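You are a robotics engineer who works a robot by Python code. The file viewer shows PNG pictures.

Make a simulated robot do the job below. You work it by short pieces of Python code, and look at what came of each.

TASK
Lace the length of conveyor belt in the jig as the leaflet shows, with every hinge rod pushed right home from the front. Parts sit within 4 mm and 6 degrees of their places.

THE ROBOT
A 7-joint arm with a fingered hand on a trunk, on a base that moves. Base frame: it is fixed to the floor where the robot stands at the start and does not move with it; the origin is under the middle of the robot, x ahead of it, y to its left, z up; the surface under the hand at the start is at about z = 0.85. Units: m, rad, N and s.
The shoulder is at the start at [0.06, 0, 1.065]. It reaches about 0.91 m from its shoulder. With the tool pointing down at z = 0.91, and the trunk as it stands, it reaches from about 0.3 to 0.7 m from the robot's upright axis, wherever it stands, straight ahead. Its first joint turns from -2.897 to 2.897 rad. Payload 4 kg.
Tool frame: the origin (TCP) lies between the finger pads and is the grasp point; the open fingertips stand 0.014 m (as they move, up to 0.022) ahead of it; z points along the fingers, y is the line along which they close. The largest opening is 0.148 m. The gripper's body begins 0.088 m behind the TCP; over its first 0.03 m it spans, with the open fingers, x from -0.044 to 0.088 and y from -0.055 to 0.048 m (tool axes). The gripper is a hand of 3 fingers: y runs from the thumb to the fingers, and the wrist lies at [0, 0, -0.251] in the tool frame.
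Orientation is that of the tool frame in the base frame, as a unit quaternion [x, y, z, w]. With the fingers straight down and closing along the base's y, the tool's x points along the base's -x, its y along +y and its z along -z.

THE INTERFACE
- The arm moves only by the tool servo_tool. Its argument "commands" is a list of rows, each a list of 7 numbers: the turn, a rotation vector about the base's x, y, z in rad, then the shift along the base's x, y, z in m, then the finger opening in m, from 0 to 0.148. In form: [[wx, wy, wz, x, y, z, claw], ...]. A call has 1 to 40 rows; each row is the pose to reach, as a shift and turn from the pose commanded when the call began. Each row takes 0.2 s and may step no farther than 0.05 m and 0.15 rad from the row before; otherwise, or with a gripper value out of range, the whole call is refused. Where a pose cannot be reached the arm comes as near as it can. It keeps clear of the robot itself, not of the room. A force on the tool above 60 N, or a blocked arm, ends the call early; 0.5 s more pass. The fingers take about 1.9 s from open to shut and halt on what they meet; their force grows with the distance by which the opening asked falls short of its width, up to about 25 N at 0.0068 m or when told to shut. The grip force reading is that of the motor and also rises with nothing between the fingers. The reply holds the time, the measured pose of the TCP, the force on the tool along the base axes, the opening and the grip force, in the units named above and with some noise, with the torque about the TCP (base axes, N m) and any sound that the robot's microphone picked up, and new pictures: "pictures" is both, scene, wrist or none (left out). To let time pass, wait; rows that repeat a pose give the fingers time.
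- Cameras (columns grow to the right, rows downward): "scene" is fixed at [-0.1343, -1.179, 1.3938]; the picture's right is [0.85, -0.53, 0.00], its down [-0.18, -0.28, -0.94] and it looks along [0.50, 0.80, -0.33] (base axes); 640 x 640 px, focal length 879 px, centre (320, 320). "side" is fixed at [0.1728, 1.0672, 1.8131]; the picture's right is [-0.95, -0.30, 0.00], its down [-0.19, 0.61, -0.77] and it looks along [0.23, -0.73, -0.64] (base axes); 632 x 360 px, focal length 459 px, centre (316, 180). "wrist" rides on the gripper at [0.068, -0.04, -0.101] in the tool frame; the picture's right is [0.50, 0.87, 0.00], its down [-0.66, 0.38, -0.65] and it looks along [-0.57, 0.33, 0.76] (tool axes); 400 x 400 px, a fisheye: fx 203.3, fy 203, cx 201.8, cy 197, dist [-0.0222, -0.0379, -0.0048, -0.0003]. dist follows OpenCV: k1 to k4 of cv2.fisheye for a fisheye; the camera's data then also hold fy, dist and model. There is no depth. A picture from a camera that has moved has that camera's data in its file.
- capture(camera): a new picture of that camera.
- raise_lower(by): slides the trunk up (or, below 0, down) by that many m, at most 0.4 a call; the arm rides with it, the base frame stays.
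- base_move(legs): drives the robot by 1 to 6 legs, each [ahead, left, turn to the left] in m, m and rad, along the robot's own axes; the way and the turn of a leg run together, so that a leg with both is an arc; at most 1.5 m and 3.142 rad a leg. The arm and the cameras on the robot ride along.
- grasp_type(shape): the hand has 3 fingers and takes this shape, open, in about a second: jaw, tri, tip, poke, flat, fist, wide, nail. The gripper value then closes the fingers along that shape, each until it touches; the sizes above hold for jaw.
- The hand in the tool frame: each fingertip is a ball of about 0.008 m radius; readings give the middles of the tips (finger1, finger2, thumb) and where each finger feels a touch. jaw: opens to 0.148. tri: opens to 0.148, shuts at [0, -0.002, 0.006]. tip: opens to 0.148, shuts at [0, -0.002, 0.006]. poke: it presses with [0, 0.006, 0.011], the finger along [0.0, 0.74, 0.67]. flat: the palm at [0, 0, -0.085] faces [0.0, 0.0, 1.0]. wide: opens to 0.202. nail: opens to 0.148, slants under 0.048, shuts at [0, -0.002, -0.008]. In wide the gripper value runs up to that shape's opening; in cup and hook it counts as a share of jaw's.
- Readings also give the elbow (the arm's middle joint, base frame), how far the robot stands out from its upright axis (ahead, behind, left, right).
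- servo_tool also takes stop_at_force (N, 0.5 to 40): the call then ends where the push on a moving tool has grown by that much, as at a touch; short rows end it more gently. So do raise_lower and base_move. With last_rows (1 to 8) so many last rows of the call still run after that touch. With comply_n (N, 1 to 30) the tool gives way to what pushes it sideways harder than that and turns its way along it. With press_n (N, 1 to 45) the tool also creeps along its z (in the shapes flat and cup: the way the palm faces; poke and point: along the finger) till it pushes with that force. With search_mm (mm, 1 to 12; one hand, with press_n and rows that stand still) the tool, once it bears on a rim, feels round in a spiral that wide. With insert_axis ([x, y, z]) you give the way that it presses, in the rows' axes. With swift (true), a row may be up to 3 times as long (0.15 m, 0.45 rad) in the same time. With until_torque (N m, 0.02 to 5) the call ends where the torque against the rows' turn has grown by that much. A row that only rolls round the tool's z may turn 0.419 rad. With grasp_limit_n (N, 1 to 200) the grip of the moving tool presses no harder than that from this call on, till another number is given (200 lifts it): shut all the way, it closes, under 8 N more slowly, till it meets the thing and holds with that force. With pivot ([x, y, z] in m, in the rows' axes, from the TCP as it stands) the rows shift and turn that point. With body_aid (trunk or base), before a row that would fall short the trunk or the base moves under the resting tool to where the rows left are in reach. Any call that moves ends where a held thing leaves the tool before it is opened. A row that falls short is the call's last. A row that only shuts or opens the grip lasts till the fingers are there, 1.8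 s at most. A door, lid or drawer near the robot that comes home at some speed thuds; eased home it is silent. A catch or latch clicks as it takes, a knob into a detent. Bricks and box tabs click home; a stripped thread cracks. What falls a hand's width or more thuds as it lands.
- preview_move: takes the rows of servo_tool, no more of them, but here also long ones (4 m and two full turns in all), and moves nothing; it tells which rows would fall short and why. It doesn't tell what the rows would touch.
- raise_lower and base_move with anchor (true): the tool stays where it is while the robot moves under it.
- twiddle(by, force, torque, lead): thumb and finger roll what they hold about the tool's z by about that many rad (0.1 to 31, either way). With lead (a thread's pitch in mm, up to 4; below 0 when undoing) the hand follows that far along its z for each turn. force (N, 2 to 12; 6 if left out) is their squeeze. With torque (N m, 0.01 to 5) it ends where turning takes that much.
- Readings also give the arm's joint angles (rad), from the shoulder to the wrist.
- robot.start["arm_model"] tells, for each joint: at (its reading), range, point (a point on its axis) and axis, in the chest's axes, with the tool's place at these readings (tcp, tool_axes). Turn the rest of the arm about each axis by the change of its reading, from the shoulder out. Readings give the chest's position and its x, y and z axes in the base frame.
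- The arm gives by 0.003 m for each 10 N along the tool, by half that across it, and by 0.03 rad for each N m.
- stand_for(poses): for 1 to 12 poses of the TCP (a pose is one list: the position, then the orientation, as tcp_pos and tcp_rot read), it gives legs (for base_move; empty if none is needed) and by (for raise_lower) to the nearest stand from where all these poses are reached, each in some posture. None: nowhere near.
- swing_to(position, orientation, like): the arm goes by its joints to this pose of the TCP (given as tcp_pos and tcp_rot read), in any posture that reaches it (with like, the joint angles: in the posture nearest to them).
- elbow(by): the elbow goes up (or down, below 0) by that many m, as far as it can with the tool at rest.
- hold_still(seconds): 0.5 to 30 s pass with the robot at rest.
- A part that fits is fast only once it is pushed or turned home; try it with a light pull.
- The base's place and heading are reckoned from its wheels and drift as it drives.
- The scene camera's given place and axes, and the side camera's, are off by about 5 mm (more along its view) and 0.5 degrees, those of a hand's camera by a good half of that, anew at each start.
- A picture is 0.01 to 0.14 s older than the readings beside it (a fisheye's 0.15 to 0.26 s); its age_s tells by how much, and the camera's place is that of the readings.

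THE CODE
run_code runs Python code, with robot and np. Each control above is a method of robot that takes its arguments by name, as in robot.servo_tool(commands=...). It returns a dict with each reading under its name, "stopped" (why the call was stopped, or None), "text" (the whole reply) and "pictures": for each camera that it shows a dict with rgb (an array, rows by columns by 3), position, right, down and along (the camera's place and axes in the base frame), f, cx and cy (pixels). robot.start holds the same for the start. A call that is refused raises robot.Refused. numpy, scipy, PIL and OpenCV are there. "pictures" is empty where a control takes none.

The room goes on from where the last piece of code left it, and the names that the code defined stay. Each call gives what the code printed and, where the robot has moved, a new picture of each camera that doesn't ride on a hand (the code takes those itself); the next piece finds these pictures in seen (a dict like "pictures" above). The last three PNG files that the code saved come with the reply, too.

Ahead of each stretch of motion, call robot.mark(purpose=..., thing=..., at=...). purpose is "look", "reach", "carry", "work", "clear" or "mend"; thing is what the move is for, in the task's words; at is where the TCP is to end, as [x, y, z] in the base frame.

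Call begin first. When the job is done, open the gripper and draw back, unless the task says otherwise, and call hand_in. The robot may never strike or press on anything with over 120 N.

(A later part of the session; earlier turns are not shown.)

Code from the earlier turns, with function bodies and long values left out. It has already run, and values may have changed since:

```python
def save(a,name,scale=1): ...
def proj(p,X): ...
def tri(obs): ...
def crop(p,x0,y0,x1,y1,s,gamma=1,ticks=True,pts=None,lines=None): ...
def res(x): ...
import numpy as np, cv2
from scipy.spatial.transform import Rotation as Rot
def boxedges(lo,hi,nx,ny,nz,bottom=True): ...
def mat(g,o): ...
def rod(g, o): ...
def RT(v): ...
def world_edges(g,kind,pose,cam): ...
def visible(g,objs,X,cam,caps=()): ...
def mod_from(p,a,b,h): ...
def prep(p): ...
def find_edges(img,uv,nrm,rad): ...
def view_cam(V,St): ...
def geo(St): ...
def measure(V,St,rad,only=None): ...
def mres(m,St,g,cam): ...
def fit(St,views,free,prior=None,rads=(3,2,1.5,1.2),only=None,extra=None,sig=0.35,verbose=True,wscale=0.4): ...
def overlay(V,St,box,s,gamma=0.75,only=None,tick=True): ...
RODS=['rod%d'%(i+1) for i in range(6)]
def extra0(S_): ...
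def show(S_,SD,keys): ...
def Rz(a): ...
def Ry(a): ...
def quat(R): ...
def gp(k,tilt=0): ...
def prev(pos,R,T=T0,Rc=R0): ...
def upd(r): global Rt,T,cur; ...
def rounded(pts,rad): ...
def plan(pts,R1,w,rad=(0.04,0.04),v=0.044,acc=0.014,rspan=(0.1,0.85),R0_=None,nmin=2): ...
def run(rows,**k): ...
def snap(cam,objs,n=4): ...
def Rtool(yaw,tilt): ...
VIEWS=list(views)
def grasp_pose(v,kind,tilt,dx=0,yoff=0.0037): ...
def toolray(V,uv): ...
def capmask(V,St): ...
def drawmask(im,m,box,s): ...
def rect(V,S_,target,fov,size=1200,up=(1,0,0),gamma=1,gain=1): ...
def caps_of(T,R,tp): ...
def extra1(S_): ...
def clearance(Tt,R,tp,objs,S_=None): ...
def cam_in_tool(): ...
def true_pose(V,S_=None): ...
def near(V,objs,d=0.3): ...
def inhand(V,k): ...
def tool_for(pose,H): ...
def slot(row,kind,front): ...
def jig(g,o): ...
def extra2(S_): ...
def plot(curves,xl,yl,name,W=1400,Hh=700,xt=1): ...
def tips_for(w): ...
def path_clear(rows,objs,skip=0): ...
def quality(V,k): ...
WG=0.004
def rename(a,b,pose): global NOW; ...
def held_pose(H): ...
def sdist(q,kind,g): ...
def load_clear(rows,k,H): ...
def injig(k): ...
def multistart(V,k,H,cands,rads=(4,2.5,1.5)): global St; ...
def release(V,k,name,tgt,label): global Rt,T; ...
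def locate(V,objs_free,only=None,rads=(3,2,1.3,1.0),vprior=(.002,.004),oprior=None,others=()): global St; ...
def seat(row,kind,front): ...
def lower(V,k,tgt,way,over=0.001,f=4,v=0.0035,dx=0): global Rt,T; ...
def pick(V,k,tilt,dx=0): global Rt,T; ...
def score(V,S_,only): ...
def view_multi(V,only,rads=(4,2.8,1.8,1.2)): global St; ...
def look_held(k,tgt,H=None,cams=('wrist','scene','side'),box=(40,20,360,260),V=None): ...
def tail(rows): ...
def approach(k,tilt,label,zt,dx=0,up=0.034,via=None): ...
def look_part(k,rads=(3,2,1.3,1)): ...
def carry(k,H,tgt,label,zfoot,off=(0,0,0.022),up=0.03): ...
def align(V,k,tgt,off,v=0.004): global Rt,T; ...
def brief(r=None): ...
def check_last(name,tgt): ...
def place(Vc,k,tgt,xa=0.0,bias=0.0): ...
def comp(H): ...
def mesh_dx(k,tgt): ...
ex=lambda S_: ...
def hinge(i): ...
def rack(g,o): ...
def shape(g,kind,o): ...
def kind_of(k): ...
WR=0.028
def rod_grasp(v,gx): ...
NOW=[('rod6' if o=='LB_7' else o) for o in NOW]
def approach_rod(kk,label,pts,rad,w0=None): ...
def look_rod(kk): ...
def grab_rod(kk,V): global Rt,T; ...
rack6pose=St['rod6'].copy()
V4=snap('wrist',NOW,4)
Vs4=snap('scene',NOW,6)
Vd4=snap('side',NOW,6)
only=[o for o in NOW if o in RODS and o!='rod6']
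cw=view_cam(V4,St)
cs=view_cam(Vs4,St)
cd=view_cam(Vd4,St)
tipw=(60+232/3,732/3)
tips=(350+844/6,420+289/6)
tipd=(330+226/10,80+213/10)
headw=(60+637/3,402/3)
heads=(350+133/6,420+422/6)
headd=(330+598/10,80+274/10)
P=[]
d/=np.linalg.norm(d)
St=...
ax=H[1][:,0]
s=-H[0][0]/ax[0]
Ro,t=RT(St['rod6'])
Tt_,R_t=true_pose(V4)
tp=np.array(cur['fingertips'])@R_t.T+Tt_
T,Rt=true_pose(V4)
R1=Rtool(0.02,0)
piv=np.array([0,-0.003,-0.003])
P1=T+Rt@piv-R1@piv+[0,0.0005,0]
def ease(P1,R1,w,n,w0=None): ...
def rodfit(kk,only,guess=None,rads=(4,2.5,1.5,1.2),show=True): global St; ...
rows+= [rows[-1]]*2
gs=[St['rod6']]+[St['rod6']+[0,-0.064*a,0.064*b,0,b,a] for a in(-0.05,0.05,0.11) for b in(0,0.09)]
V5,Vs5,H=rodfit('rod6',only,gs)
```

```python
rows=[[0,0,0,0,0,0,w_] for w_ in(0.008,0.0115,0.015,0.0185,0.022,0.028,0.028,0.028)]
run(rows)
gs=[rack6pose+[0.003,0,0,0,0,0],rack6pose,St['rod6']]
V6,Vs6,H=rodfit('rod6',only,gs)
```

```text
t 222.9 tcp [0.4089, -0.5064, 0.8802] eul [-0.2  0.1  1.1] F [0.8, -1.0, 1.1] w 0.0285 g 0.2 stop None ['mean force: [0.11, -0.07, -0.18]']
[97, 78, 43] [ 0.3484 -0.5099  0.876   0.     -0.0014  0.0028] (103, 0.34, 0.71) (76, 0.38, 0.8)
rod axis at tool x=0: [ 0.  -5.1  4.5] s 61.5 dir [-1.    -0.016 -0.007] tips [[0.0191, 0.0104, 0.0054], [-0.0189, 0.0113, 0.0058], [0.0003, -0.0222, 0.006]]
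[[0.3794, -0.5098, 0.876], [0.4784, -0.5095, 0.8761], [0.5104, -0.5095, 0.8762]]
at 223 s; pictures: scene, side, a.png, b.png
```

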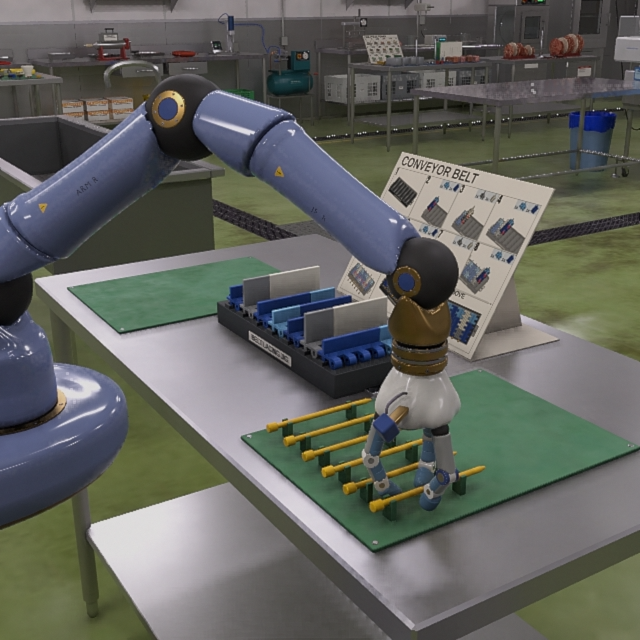

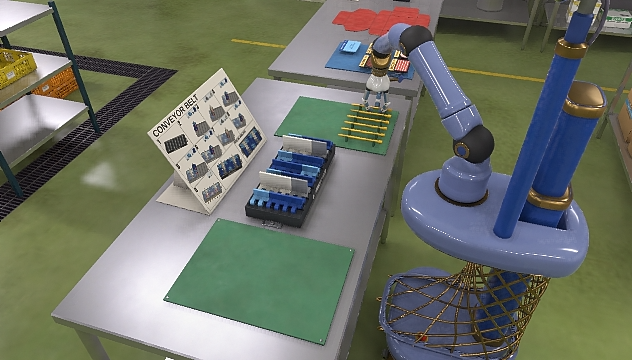

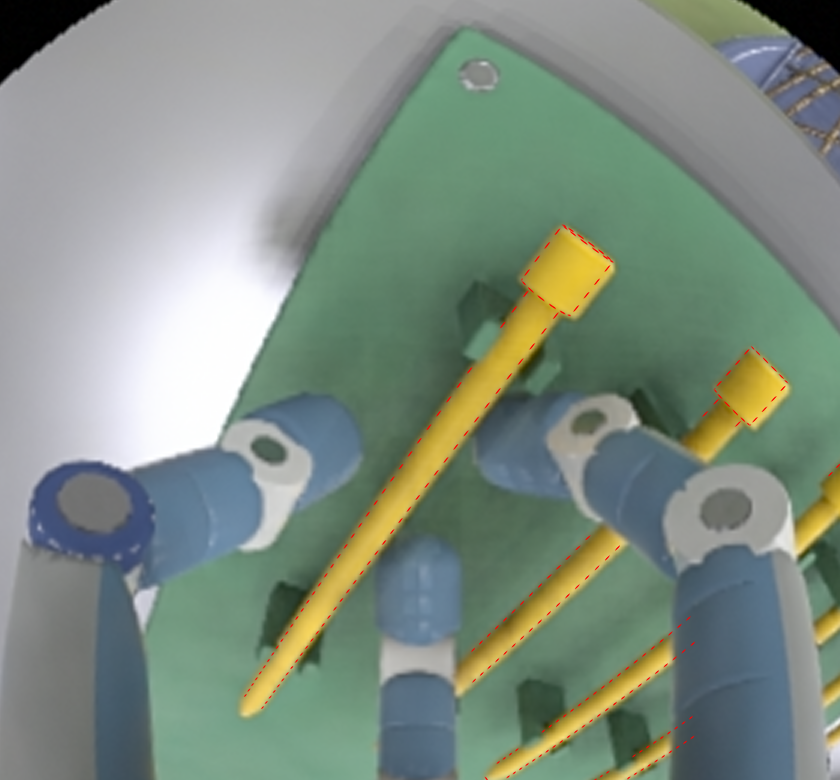

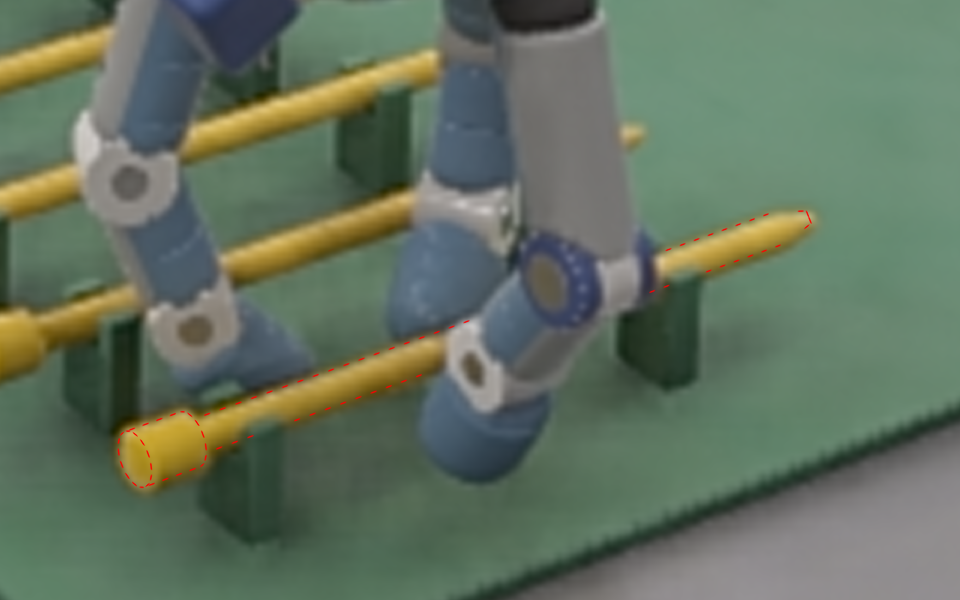

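```python
def tipshow(V,Vw,box,s,gamma=0.7):
    Tt,R=true_pose(Vw); tp=np.array(Vw['tips'])@R.T+Tt; cam=view_cam(V,St); pts=[]
    for c in tp:
        d=c-cam['position']; d/=np.linalg.norm(d); a=np.cross(d,[0,0,1]); a/=np.linalg.norm(a); b=np.cross(d,a)
        th=np.linspace(0,2*np.pi,25)[:-1]
        pts+=list(proj(cam,np.array([c]+[c+0.008*(np.cos(x)*a+np.sin(x)*b) for x in th])))
    p=dict(V['p']); im=V['img']
    im=np.asarray(im,float); im=im/ (255. if im.max()>2 else 1.)
    x0,y0,x1,y1=box
    import cv2
    c=cv2.resize((np.clip(im[y0:y1,x0:x1],0,1)**gamma*255).astype(np.uint8),None,fx=s,fy=s,interpolation=cv2.INTER_CUBIC)
    for q in pts: cv2.circle(c,(int((q[0]+0.5-x0)*s),int((q[1]+0.5-y0)*s)),2,(255,0,0),-1)
    return c
print(V6['tips'],np.shape(V6['img']),np.max(V6['img']))
save(tipshow(Vs6,V6,(375,465,455,520),13),'a.png')
save(tipshow(V6,V6,(120,130,280,250),6.5),'b.png')
save(tipshow(V5,V5,(130,140,270,240),7),'c.png')
```

```text
[[ 0.0191  0.0104  0.0054]
 [-0.0189  0.0113  0.0058]
 [ 0.0003 -0.0222  0.006 ]] (400, 400, 3) 255.0
at 223 s; pictures: a.png, b.png, c.png
```

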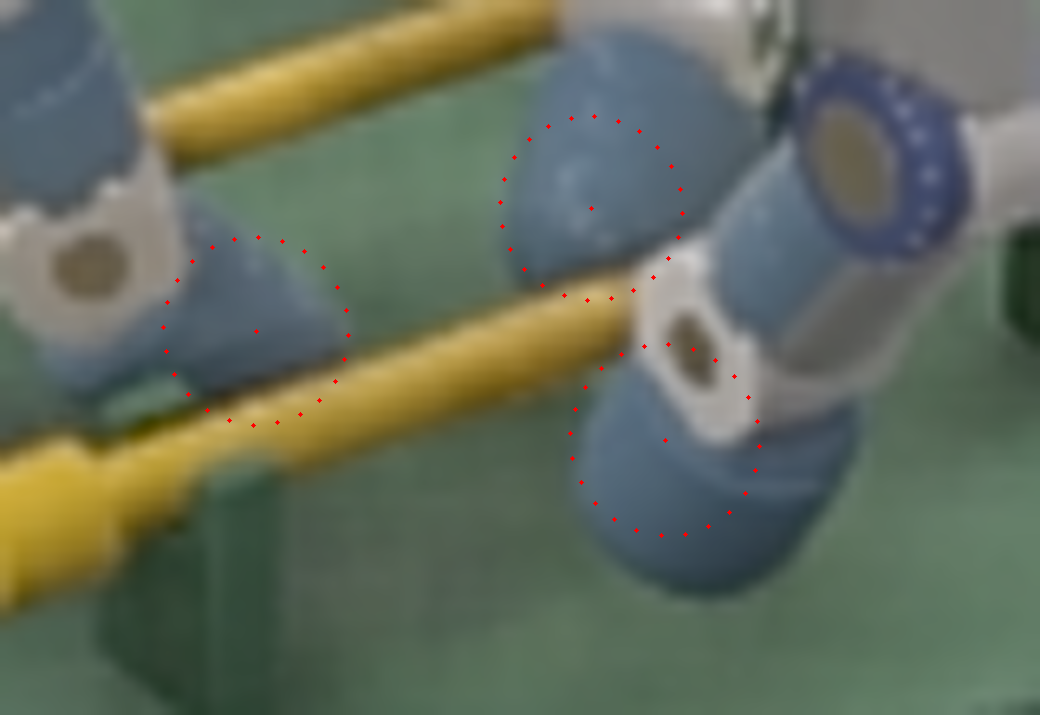

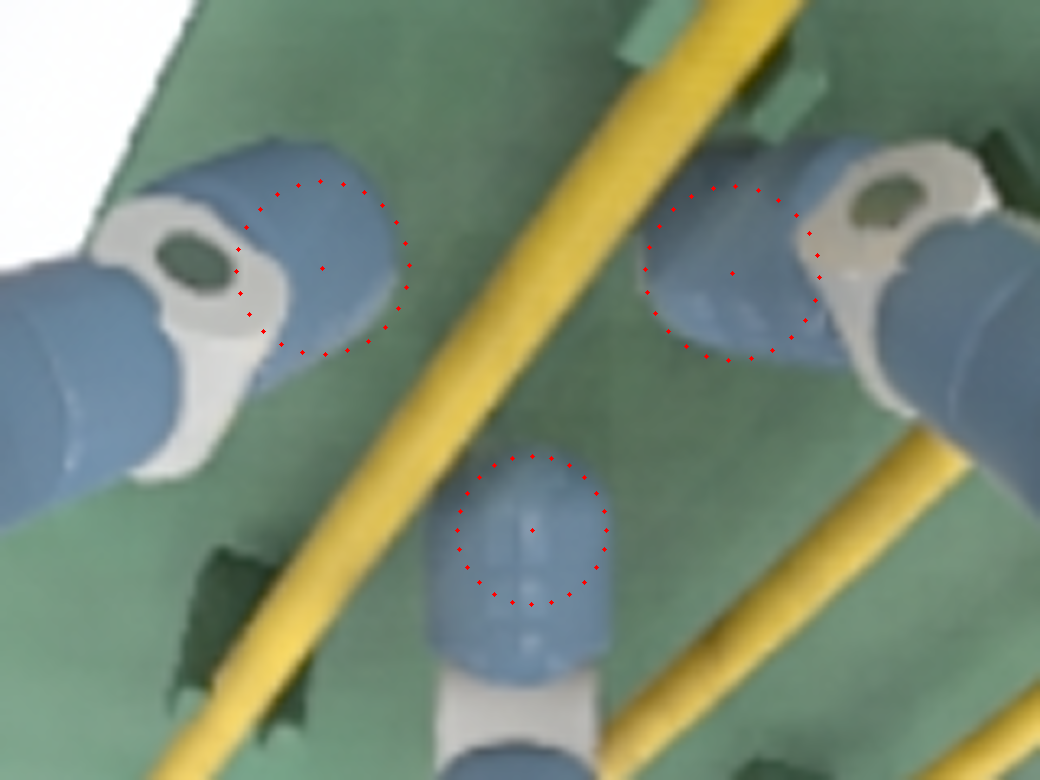

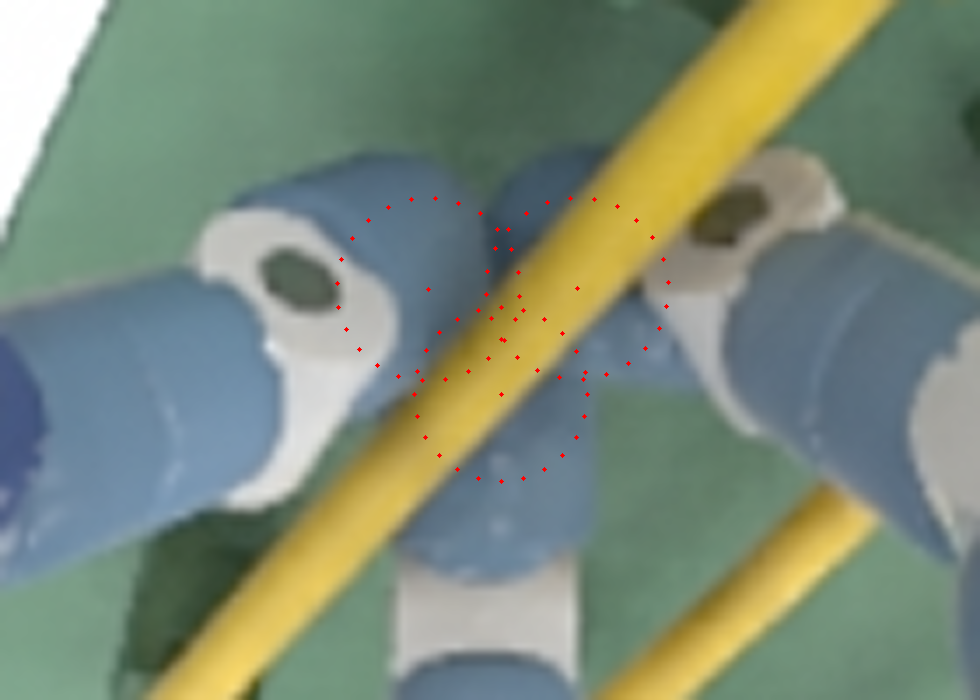

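```python
print(type(VIEWS),len(VIEWS))
vs=VIEWS if isinstance(VIEWS,list) else list(VIEWS.values())
for v_ in vs[-24:]: print(v_['id'],v_['cam'],v_['t'],np.round(v_['tcp'],3),np.round(v_['tips'][2],4))
def side_profile(V,Vw,j,s=22,gamma=0.7):
    """picture resampled on the plane of finger j: columns radial (inward to the right), rows tool z"""
    import cv2
    Tt,R=true_pose(Vw); t=np.array(Vw['tips'][j]); u=-np.r_[t[:2]/np.linalg.norm(t[:2]),0]
    a=np.arange(-28*s,16*s)/s/1000; b=np.arange(-20*s,16*s)/s/1000; A,B=np.meshgrid(a,b)
    X=(t+A[...,None]*u+B[...,None]*np.array([0,0,1.])).reshape(-1,3)@R.T+Tt
    q=proj(view_cam(V,St),X).reshape(A.shape+(2,)).astype(np.float32)
    im=(np.clip(np.asarray(V['img'],np.float32)/255,0,1)**gamma*255).astype(np.uint8)
    c=cv2.remap(im,q[...,0],q[...,1],cv2.INTER_CUBIC)
    for x in range(-28,16,2):
        for y in range(-20,16,2): cv2.circle(c,((x+28)*s,(y+20)*s),3 if(x==0 and y==0) else 1,(255,0,0) if (x==0 or y==0) else (255,255,0),-1)
    return c
save(side_profile(Vs5,V5,0),'a.png'); save(side_profile(Vs6,V6,0),'b.png'); save(side_profile(V6,V6,2),'c.png')
```

```text
<class 'list'> 193
v167scene scene 208.2 [ 0.628 -0.162  0.934] [ 0.0003 -0.0122  0.0059]
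v168side side 208.2 [ 0.628 -0.162  0.934] [ 0.0003 -0.0122  0.0059]
v169wrist wrist 210.1 [ 0.626 -0.161  0.926] [ 0.0003 -0.0122  0.0059]
v170scene scene 210.1 [ 0.626 -0.161  0.926] [ 0.0003 -0.0122  0.0059]
v171side side 210.1 [ 0.626 -0.161  0.926] [ 0.0003 -0.0122  0.0059]
v172wrist wrist 211.3 [ 0.626 -0.161  0.924] [ 0.0001 -0.0193  0.0059]
v173scene scene 211.3 [ 0.626 -0.161  0.924] [ 0.0001 -0.0193  0.0059]
v174side side 211.3 [ 0.626 -0.161  0.924] [ 0.0001 -0.0193  0.0059]
v175wrist wrist 211.3 [ 0.626 -0.161  0.924] [ 0.0001 -0.0193  0.0059]
v176scene scene 211.3 [ 0.626 -0.161  0.924] [ 0.0001 -0.0193  0.0059]
v177side side 211.3 [ 0.626 -0.161  0.924] [ 0.0001 -0.0193  0.0059]
v178wrist wrist 215.1 [ 0.41  -0.505  0.908] [-0.0004 -0.0222  0.0059]
v179scene scene 215.1 [ 0.41  -0.505  0.908] [-0.0004 -0.0222  0.0059]
v180wrist wrist 217.7 [ 0.412 -0.507  0.882] [-0.0002 -0.0071  0.0029]
v181scene scene 217.7 [ 0.412 -0.507  0.882] [-0.0002 -0.0071  0.0029]
v182side side 217.7 [ 0.412 -0.507  0.882] [-0.0002 -0.0071  0.0029]
v183wrist wrist 217.7 [ 0.412 -0.507  0.882] [-0.0002 -0.0071  0.0029]
v184wrist wrist 218.3 [ 0.412 -0.507  0.882] [ 0.0004 -0.0073  0.0037]
v185scene scene 218.3 [ 0.412 -0.507  0.882] [ 0.0004 -0.0073  0.0037]
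v186side side 218.3 [ 0.412 -0.507  0.882] [ 0.0004 -0.0073  0.0037]
v187wrist wrist 220.4 [ 0.409 -0.506  0.88 ] [ 0.0008 -0.0077  0.005 ]
v188scene scene 220.4 [ 0.409 -0.506  0.88 ] [ 0.0008 -0.0077  0.005 ]
v189wrist wrist 222.9 [ 0.409 -0.506  0.88 ] [ 0.0003 -0.0222  0.006 ]
v190scene scene 222.9 [ 0.409 -0.506  0.88 ] [ 0.0003 -0.0222  0.006 ]
at 223 s; pictures: a.png, b.png, c.png
```

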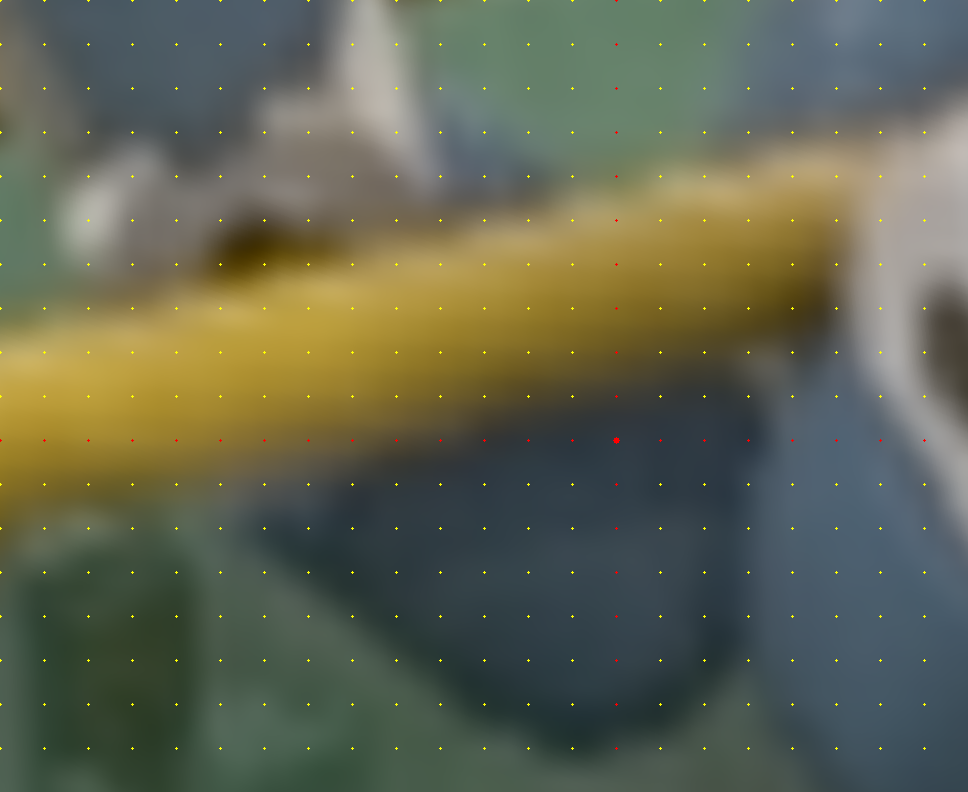

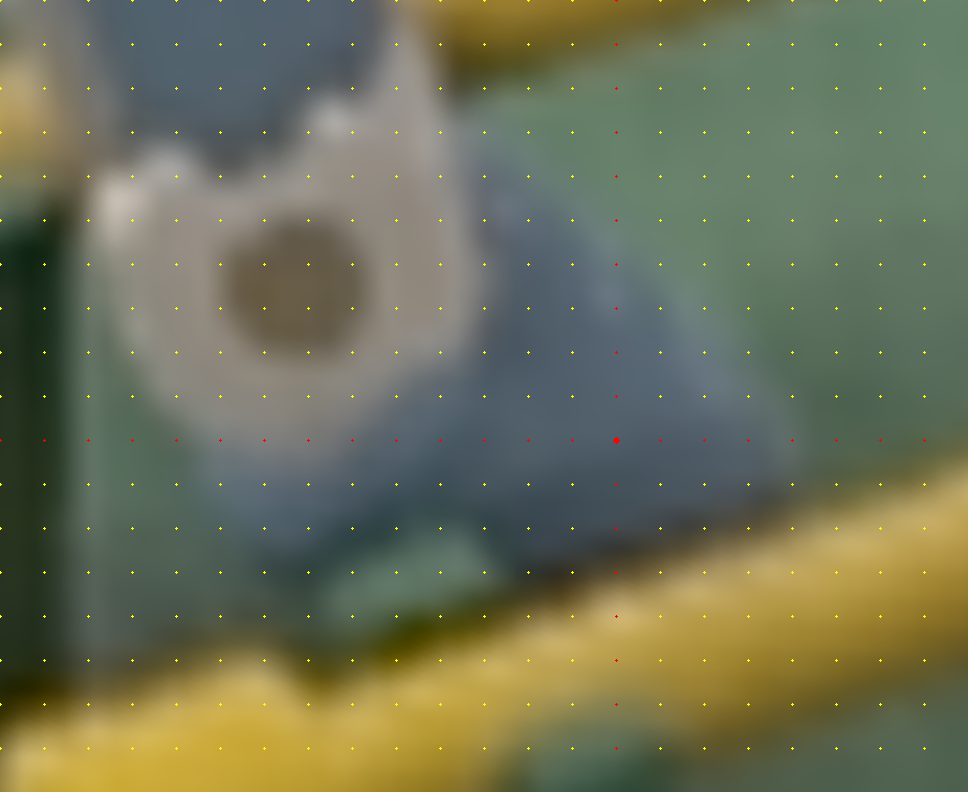

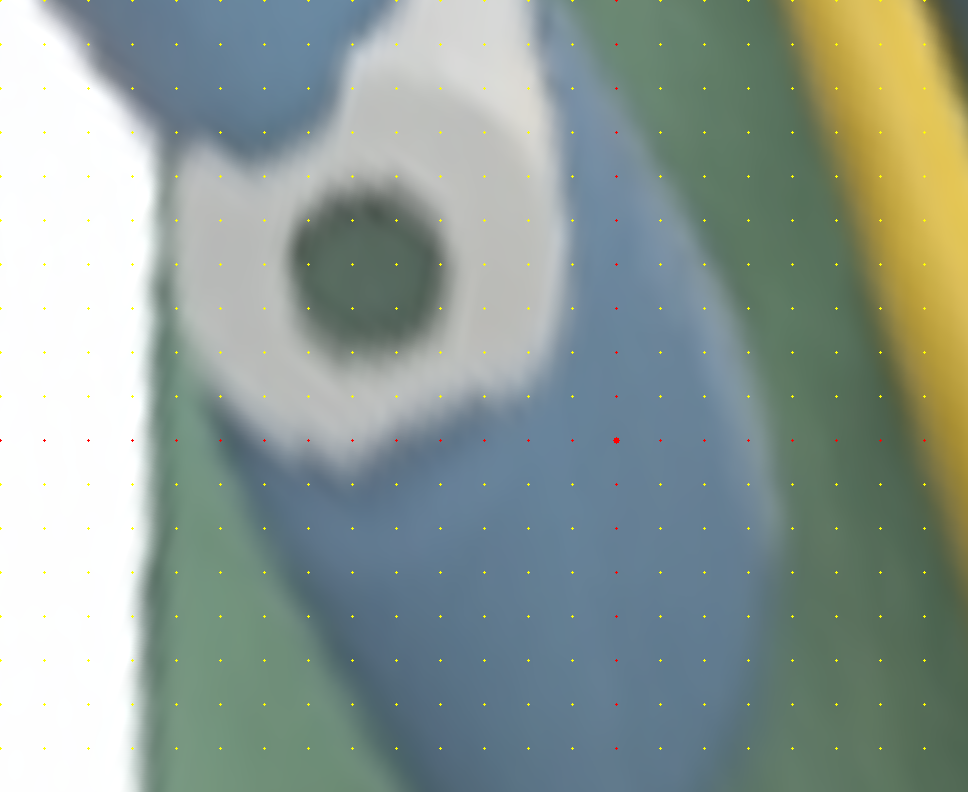

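```python
byid={v_['id']:v_ for v_ in vs}
save(side_profile(byid['v179scene'],byid['v178wrist'],0),'a.png')
save(tipshow(byid['v179scene'],byid['v178wrist'],(370,435,460,500),11),'b.png')
save(side_profile(byid['v181scene'],byid['v180wrist'],0),'c.png')
```

```text
at 223 s; pictures: a.png, b.png, c.png
```

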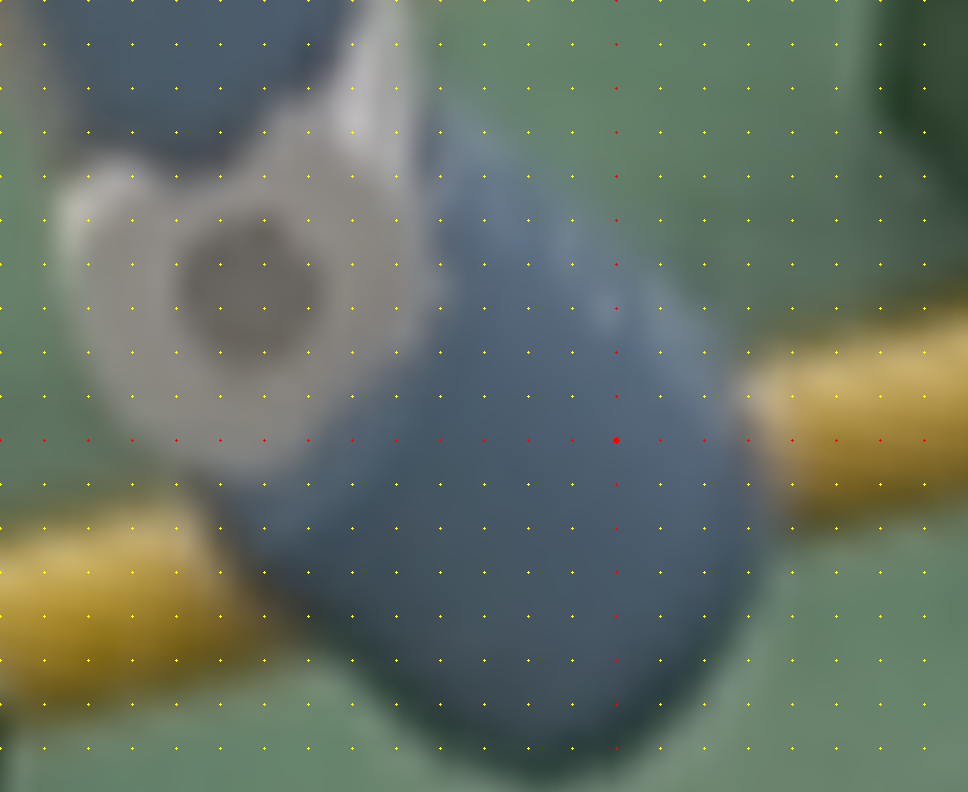

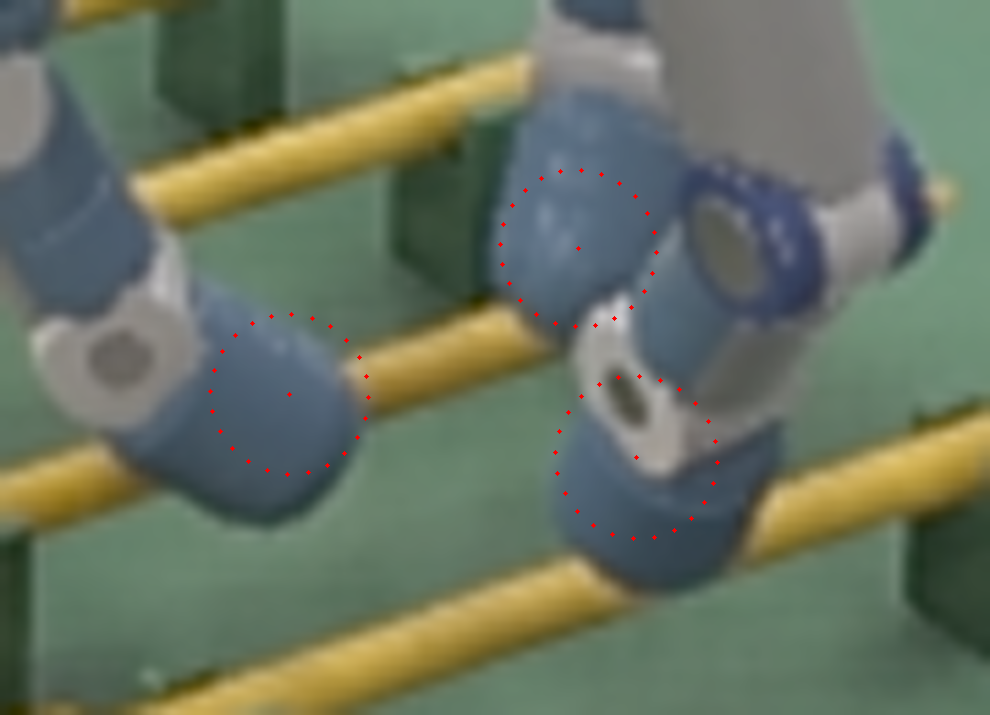

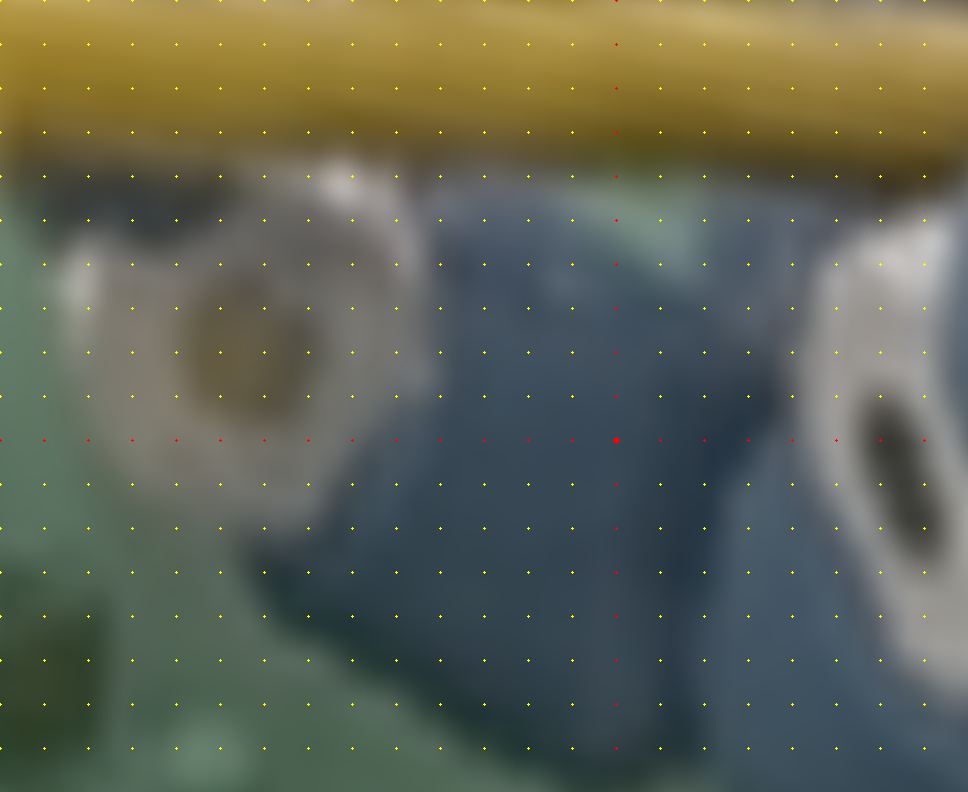

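```python
RTILT=0; ROFF=np.array([0,-0.005,0.0092]); GX=0.059; GL=6
T,Rt=true_pose(V6); St['rod6'][2]=0.8762; St['rod6'][4]=0
g_,R_=rod_grasp(St['rod6'],GX); print((g_-T).round(4))
rows=ease(g_,R_,WR,2); print(path_clear(rows,NOW))
robot.mark(purpose='mend',thing='hinge rod',at=g_.tolist())
rows+=[list(rows[-1][:6])+[0.0]]*3
run(rows,grasp_limit_n=GL)
print(cur['text'])
V7,Vs7,H=rodfit('rod6',only,[St['rod6'],St['rod6']+[0,0,0.003,0,0,0]])
```

```text
[-0.0025 -0.0001  0.0049]
{'rod5': 11.4, 'rod6': 2.9, 'rack5': 8.2, 'rack6': 2.3}
t 225.3 tcp [0.407, -0.5054, 0.8847] eul [ 0.1 -0.1  0.2] F [-0.1, 1.7, 0.2] w 0.0053 g 6.0 stop None ['mean force: [0.33, 0.5, 0.56]', 'touch: [[0.0051, 0.0012, 0.0058], [-0.0049, 0.0015, 0.006], [0.0002, -0.0068, 0.0055]]']
time_s: 225.3
tcp_pos: [0.407, -0.5054, 0.8847]
tcp_rot: [-0.002, 1.0, 0.001, 0.001]
contact_force: [-0.1, 1.7, 0.2]
mean force: [0.33, 0.5, 0.56]
ft_torque: [0.04, -0.01, -0.04]
gripper_width: 0.0053
grasp_force: 6.0
shape: jaw
fingertips: [[0.0074, 0.0059, 0.0059], [-0.0061, 0.0063, 0.0053], [0.0, -0.0137, 0.0054]]
touch: [[0.0051, 0.0012, 0.0058], [-0.0049, 0.0015, 0.006], [0.0002, -0.0068, 0.0055]]
joint angles: [0.611, 0.808, -0.459, 1.395, 0.386, 1.028, -2.714]
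elbow: [0.271, -0.2431, 1.2725]
joints allow a turn about the tool's z of: [6.109, -1.047]
trunk travel left (down, up): [-0.5, 0.09]
robot x, y, heading: [0.0021, -0.0795, 0.008]
stands out: [0.454, 0.285, 0.323, 0.487]
chest position: [0.0007, -0.0816, 1.0656]
chest axes: [[1.0, 0.0064, -0.0001], [-0.0064, 1.0, 0.0], [0.0001, 0.0, 1.0]]
[86, 82] [ 0.3485 -0.5106  0.8776  0.      0.0097  0.0016] (91, 0.34, 0.6) (73, 0.36, 0.7)
rod axis at tool x=0: [ 0.  -5.   7.6] s 58.8 dir [-1.    -0.003  0.014] tips [[0.0074, 0.0059, 0.0059], [-0.0061, 0.0063, 0.0053], [0.0, -0.0137, 0.0054]]
[[0.3795, -0.5106, 0.8773], [0.4785, -0.5104, 0.8764], [0.5105, -0.5104, 0.8761]]
at 225 s; pictures: scene, side, a.png, b.png
```

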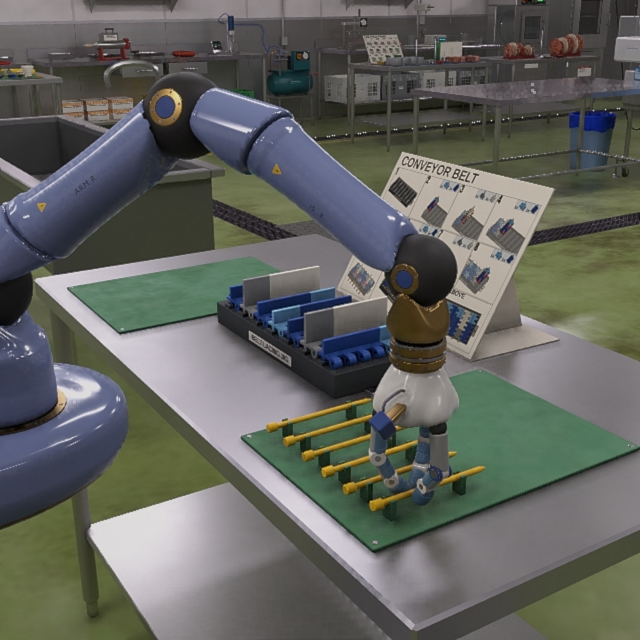

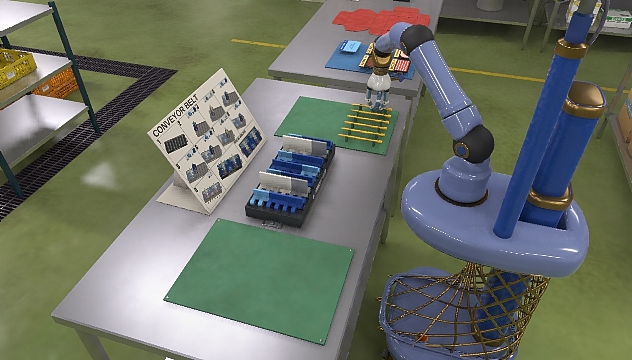

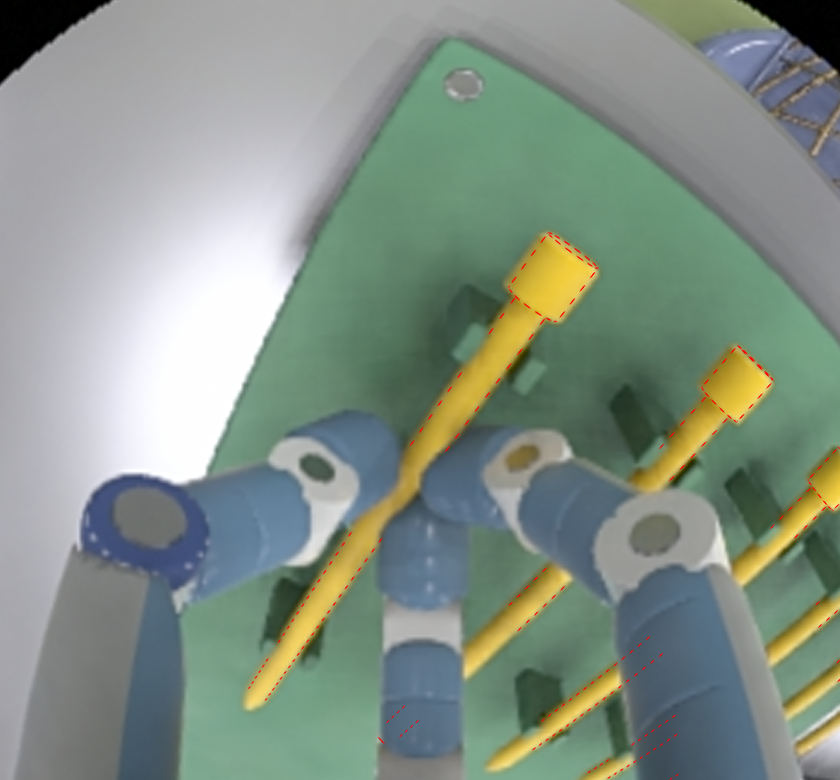

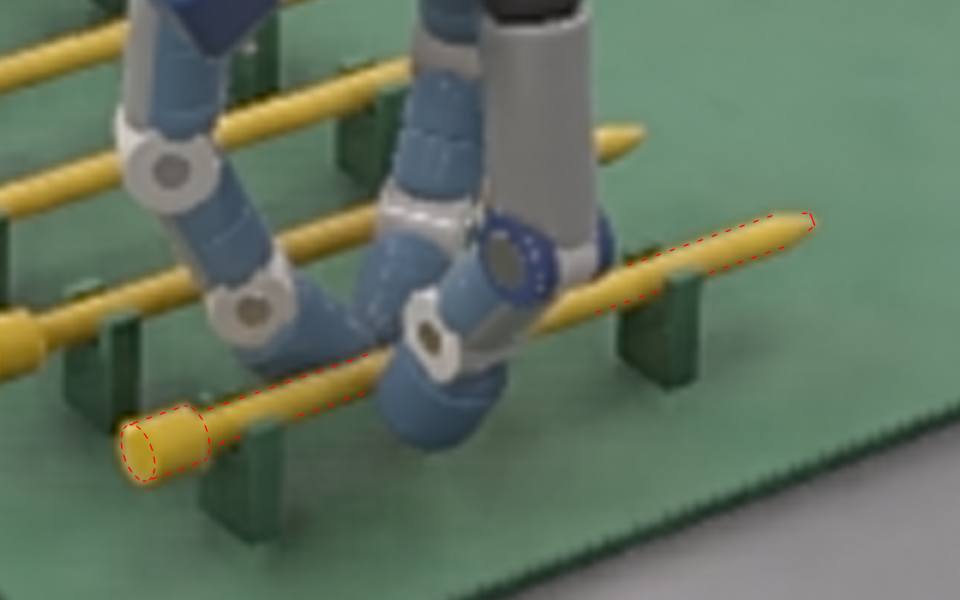

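```python
RL=St['g_rl'][0]
def rod_tool(H,tip,d=np.array([1.,0,0]),R0=None):
    """tool pose that puts the held rod's point at tip, along d, by the least turn from R0"""
    R0=Rtool(0,0) if R0 is None else R0
    a=R0@H[1][:,0]; v=np.cross(a,d); Q=Rot.from_rotvec(v/max(np.linalg.norm(v),1e-9)*np.arcsin(min(1,np.linalg.norm(v)))).as_matrix(); R=Q@R0
    return tip-R@(H[0]+H[1][:,0]*RL),R
def carry_rod(kk,i,V,H,go=True):
    global T,Rt
    T,Rt=true_pose(V); P,R=rod_tool(H,hinge(i)+[-0.012,0,0.0005])
    pts=[T+[0,0,0.036],np.array([P[0]-0.016,max(T[1]+0.06,-0.30),T[2]+0.040]),P+[-0.016,-0.01,0.004],P]
    if pts[1][1]>pts[2][1]-0.05: pts.pop(1)
    rows=plan(pts,R,0.0,rad=(0.022,0.05,0.012),v=0.044,acc=0.010,rspan=(0.2,0.8)); rows=tail(rows)
    others=[o for o in NOW if o!=kk]
    print(len(rows),'rows; fingers',path_clear(rows,others,2),'load',load_clear(rows[1:],kk,H))
    print(np.round(np.array(rows)[:,3:6]+T,3).tolist())
    pv=robot.preview_move(commands=[[float(x) for x in r] for r in rows])['text']; print(pv[:200])
    if go:
        assert pv.startswith('every row')
        robot.mark(purpose='carry',thing='hinge rod',at=P.tolist()); run(rows)
    return rows
rows=carry_rod('rod6',1,V7,H,go=False)
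```

```text
Traceback (most recent call last):
  File "code87", line 21, in <module>
    rows=carry_rod('rod6',1,V7,H,go=False)
  File "code87", line 12, in carry_rod
    rows=plan(pts,R,0.0,rad=(0.022,0.05,0.012),v=0.044,acc=0.010,rspan=(0.2,0.8)); rows=tail(rows)
ValueError: too many values to unpack (expected 2)
at 225 s; pictures: none, as the robot has not moved
```

```python
def plan2(pts,R1,w,rad,v=0.044,acc=0.010,rspan=(0.15,0.85),v0=0.003,v1=0.002,wmax=0.13):
    P=[T]+[np.array(p,float) for p in pts]; C=[P[0]]
    for i_ in range(1,len(P)-1):
        a,b,c=P[i_-1],P[i_],P[i_+1]; la,lc=np.linalg.norm(b-a),np.linalg.norm(c-b)
        ra=min(rad[i_-1],la*(0.85 if i_==1 else 0.5)); rc=min(rad[i_-1]*1.6,lc*(0.85 if i_==len(P)-2 else 0.5))
        p0,p2=b+(a-b)/la*ra,b+(c-b)/lc*rc
        C+=[(1-u)**2*p0+2*u*(1-u)*b+u*u*p2 for u in np.linspace(0,1,30)]
    C=np.array(C+[P[-1]]); s=np.r_[0,np.cumsum(np.linalg.norm(np.diff(C,axis=0),axis=1))]
    S=np.linspace(0,s[-1],max(int(s[-1]/0.0005),20)); X=np.stack([np.interp(S,s,C[:,j]) for j in range(3)],1); ds=S[1]
    from scipy.ndimage import gaussian_filter1d as gf
    D=np.gradient(X,ds,axis=0); K=np.linalg.norm(gf(np.gradient(D,ds,axis=0),6,axis=0),axis=1)
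    V_=np.minimum(v,np.sqrt(1.6*acc/np.maximum(K,1e-6))); V_[0]=v0; V_[-1]=v1
    rv=Rot.from_matrix(R1@Rt.T).as_rotvec(); U=S/S[-1]; x=np.clip((U-rspan[0])/(rspan[1]-rspan[0]),0,1); Fr=x*x*(3-2*x)
    V_=np.minimum(V_,wmax/np.maximum(np.linalg.norm(rv)*np.gradient(Fr,ds),1e-9))
    for i_ in range(1,len(S)): V_[i_]=min(V_[i_],np.sqrt(V_[i_-1]**2+2*acc*ds))
    for i_ in range(len(S)-2,-1,-1): V_[i_]=min(V_[i_],np.sqrt(V_[i_+1]**2+2*acc*ds))
    tt=np.r_[0,np.cumsum(2*ds/(V_[1:]+V_[:-1]))]; n=max(2,int(np.ceil(tt[-1]))); rows=[]
    for t_ in np.linspace(0,tt[-1],n+1)[1:]:
        u=np.interp(t_,tt,U); p=np.array([np.interp(t_,tt,X[:,j]) for j in range(3)])
        rows.append(list(rv*np.interp(u,U,Fr))+list(p-T)+[w(u) if callable(w) else w])
    return rows
def carry_rod(kk,i,V,H,go=True):
    global T,Rt
    T,Rt=true_pose(V); P,R=rod_tool(H,hinge(i)+[-0.012,0,0.0005])
    pts=[T+[0,0,0.038],np.array([P[0]-0.016,max(T[1]+0.07,-0.27),T[2]+0.040]),P+[-0.016,-0.004,0.002],P]; rad=[0.026,0.05,0.016]
    if pts[1][1]>pts[2][1]-0.03: pts[1][1]=(pts[0][1]+pts[2][1])/2
    rows=plan2(pts,R,0.0,rad=rad,v=0.044,acc=0.008,rspan=(0.2,0.8)); rows=rows+[rows[-1]]
    others=[o for o in NOW if o!=kk]
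    print(len(rows),'rows; fingers',path_clear(rows,others,2),'load',load_clear(rows[1:],kk,H))
    if not go: print(np.round(np.array(rows)[:,3:6]+T,3).tolist())
    pv=robot.preview_move(commands=[[float(x) for x in r] for r in rows])['text']; print(pv[:200])
    if go:
        assert pv.startswith('every row')
        robot.mark(purpose='carry',thing='hinge rod',at=P.tolist()); run(rows)
    return rows
rows=carry_rod('rod6',1,V7,H,go=False)
```

```text
22 rows; fingers {} load {'jig': np.float64(10.8), 'rack6': np.float64(7.8)}
[[0.407, -0.506, 0.891], [0.407, -0.504, 0.906], [0.405, -0.493, 0.918], [0.402, -0.47, 0.923], [0.397, -0.439, 0.923], [0.391, -0.401, 0.924], [0.384, -0.358, 0.924], [0.377, -0.316, 0.924], [0.372, -0.273, 0.924], [0.37, -0.23, 0.923], [0.37, -0.187, 0.921], [0.37, -0.144, 0.919], [0.37, -0.1, 0.917], [0.37, -0.057, 0.914], [0.37, -0.014, 0.912], [0.37, 0.027, 0.91], [0.37, 0.062, 0.909], [0.37, 0.088, 0.908], [0.371, 0.107, 0.906], [0.38, 0.116, 0.905], [0.386, 0.118, 0.904], [0.386, 0.118, 0.904]]
every row is in reach
fingertips at the last pose, as now bent (base frame): [[0.379, 0.124, 0.9], [0.393, 0.124, 0.901], [0.386, 0.105, 0.9]]
at 225 s; pictures: scene, side
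```

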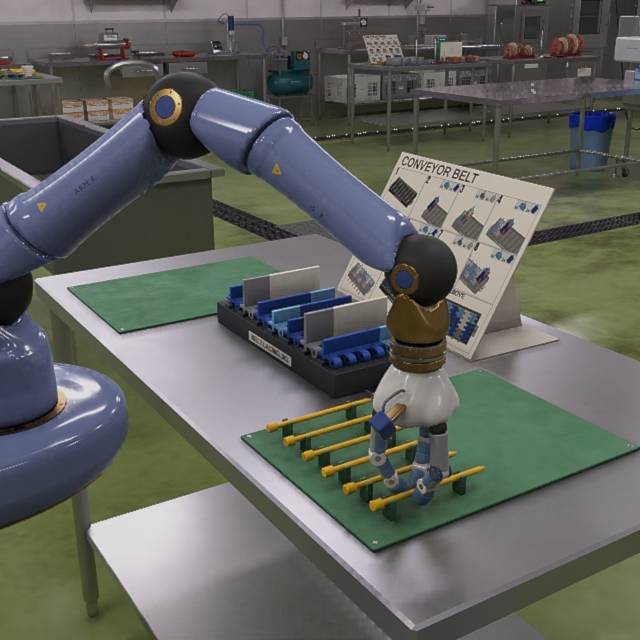

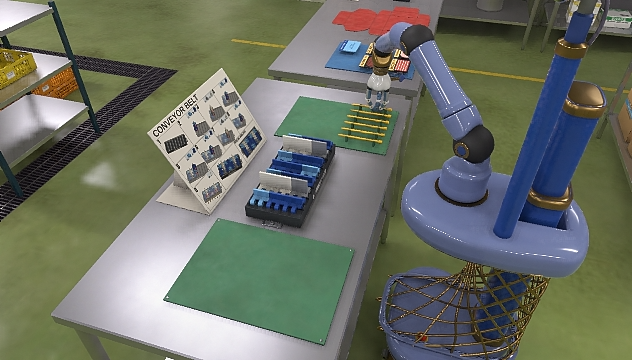

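```python
H7=H
robot.mark(purpose='carry',thing='hinge rod',at=(np.array(rows[-1][3:6])+T).tolist())
run([[0,0,0,0,0,z_,0.0] for z_ in(0.004,0.012,0.019,0.020)])
print(cur['text'][:600])
V8,Vs8,H=rodfit('rod6',only,[St['rod6']+[0,0,0.020,0,0,0],St['rod6']+[0,0,0.023,0,0.05,0]])
```

```text
t 226.4 tcp [0.4076, -0.5045, 0.9042] eul [ 0.1 -0.1  0.2] F [-0.1, 0.3, -1.4] w 0.0054 g 6.3 stop None ['touch: [[0.0039, 0.002, 0.006], [-0.0054, 0.001, 0.0053], [0.0004, -0.0071, 0.0056]]']
time_s: 226.4
tcp_pos: [0.4076, -0.5045, 0.9042]
tcp_rot: [-0.002, 1.0, 0.001, 0.001]
contact_force: [-0.1, 0.3, -1.4]
ft_torque: [0.03, 0.0, -0.01]
gripper_width: 0.0054
grasp_force: 6.3
shape: jaw
fingertips: [[0.0057, 0.0059, 0.0053], [-0.0074, 0.0055, 0.0055], [0.0, -0.0137, 0.0054]]
touch: [[0.0039, 0.002, 0.006], [-0.0054, 0.001, 0.0053], [0.0004, -0.0071, 0.0056]]
joint angles: [0.586, 0.787, -0.496, 1.379, 0.396, 1.073, -2.716]
elbow: [0.2697, -0.2369, 1.278]
joints allow a turn about the tool's z of: [6.109, -1.047]
trunk travel left (down, up): [-0.5, 0.09]
robot x, y, heading: [0.00
[97, 93] [ 0.3491 -0.5121  0.9006  0.      0.0387  0.0026] (96, 0.29, 0.72) (78, 0.39, 0.73)
rod axis at tool x=0: [ 0.  -6.1  5.3] s 59.3 dir [-0.999 -0.     0.042] tips [[0.0057, 0.0059, 0.0053], [-0.0074, 0.0055, 0.0055], [0.0, -0.0137, 0.0054]]
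[[0.3801, -0.512, 0.8994], [0.479, -0.5118, 0.8956], [0.511, -0.5117, 0.8943]]
at 226 s; pictures: scene, side, a.png, b.png
```

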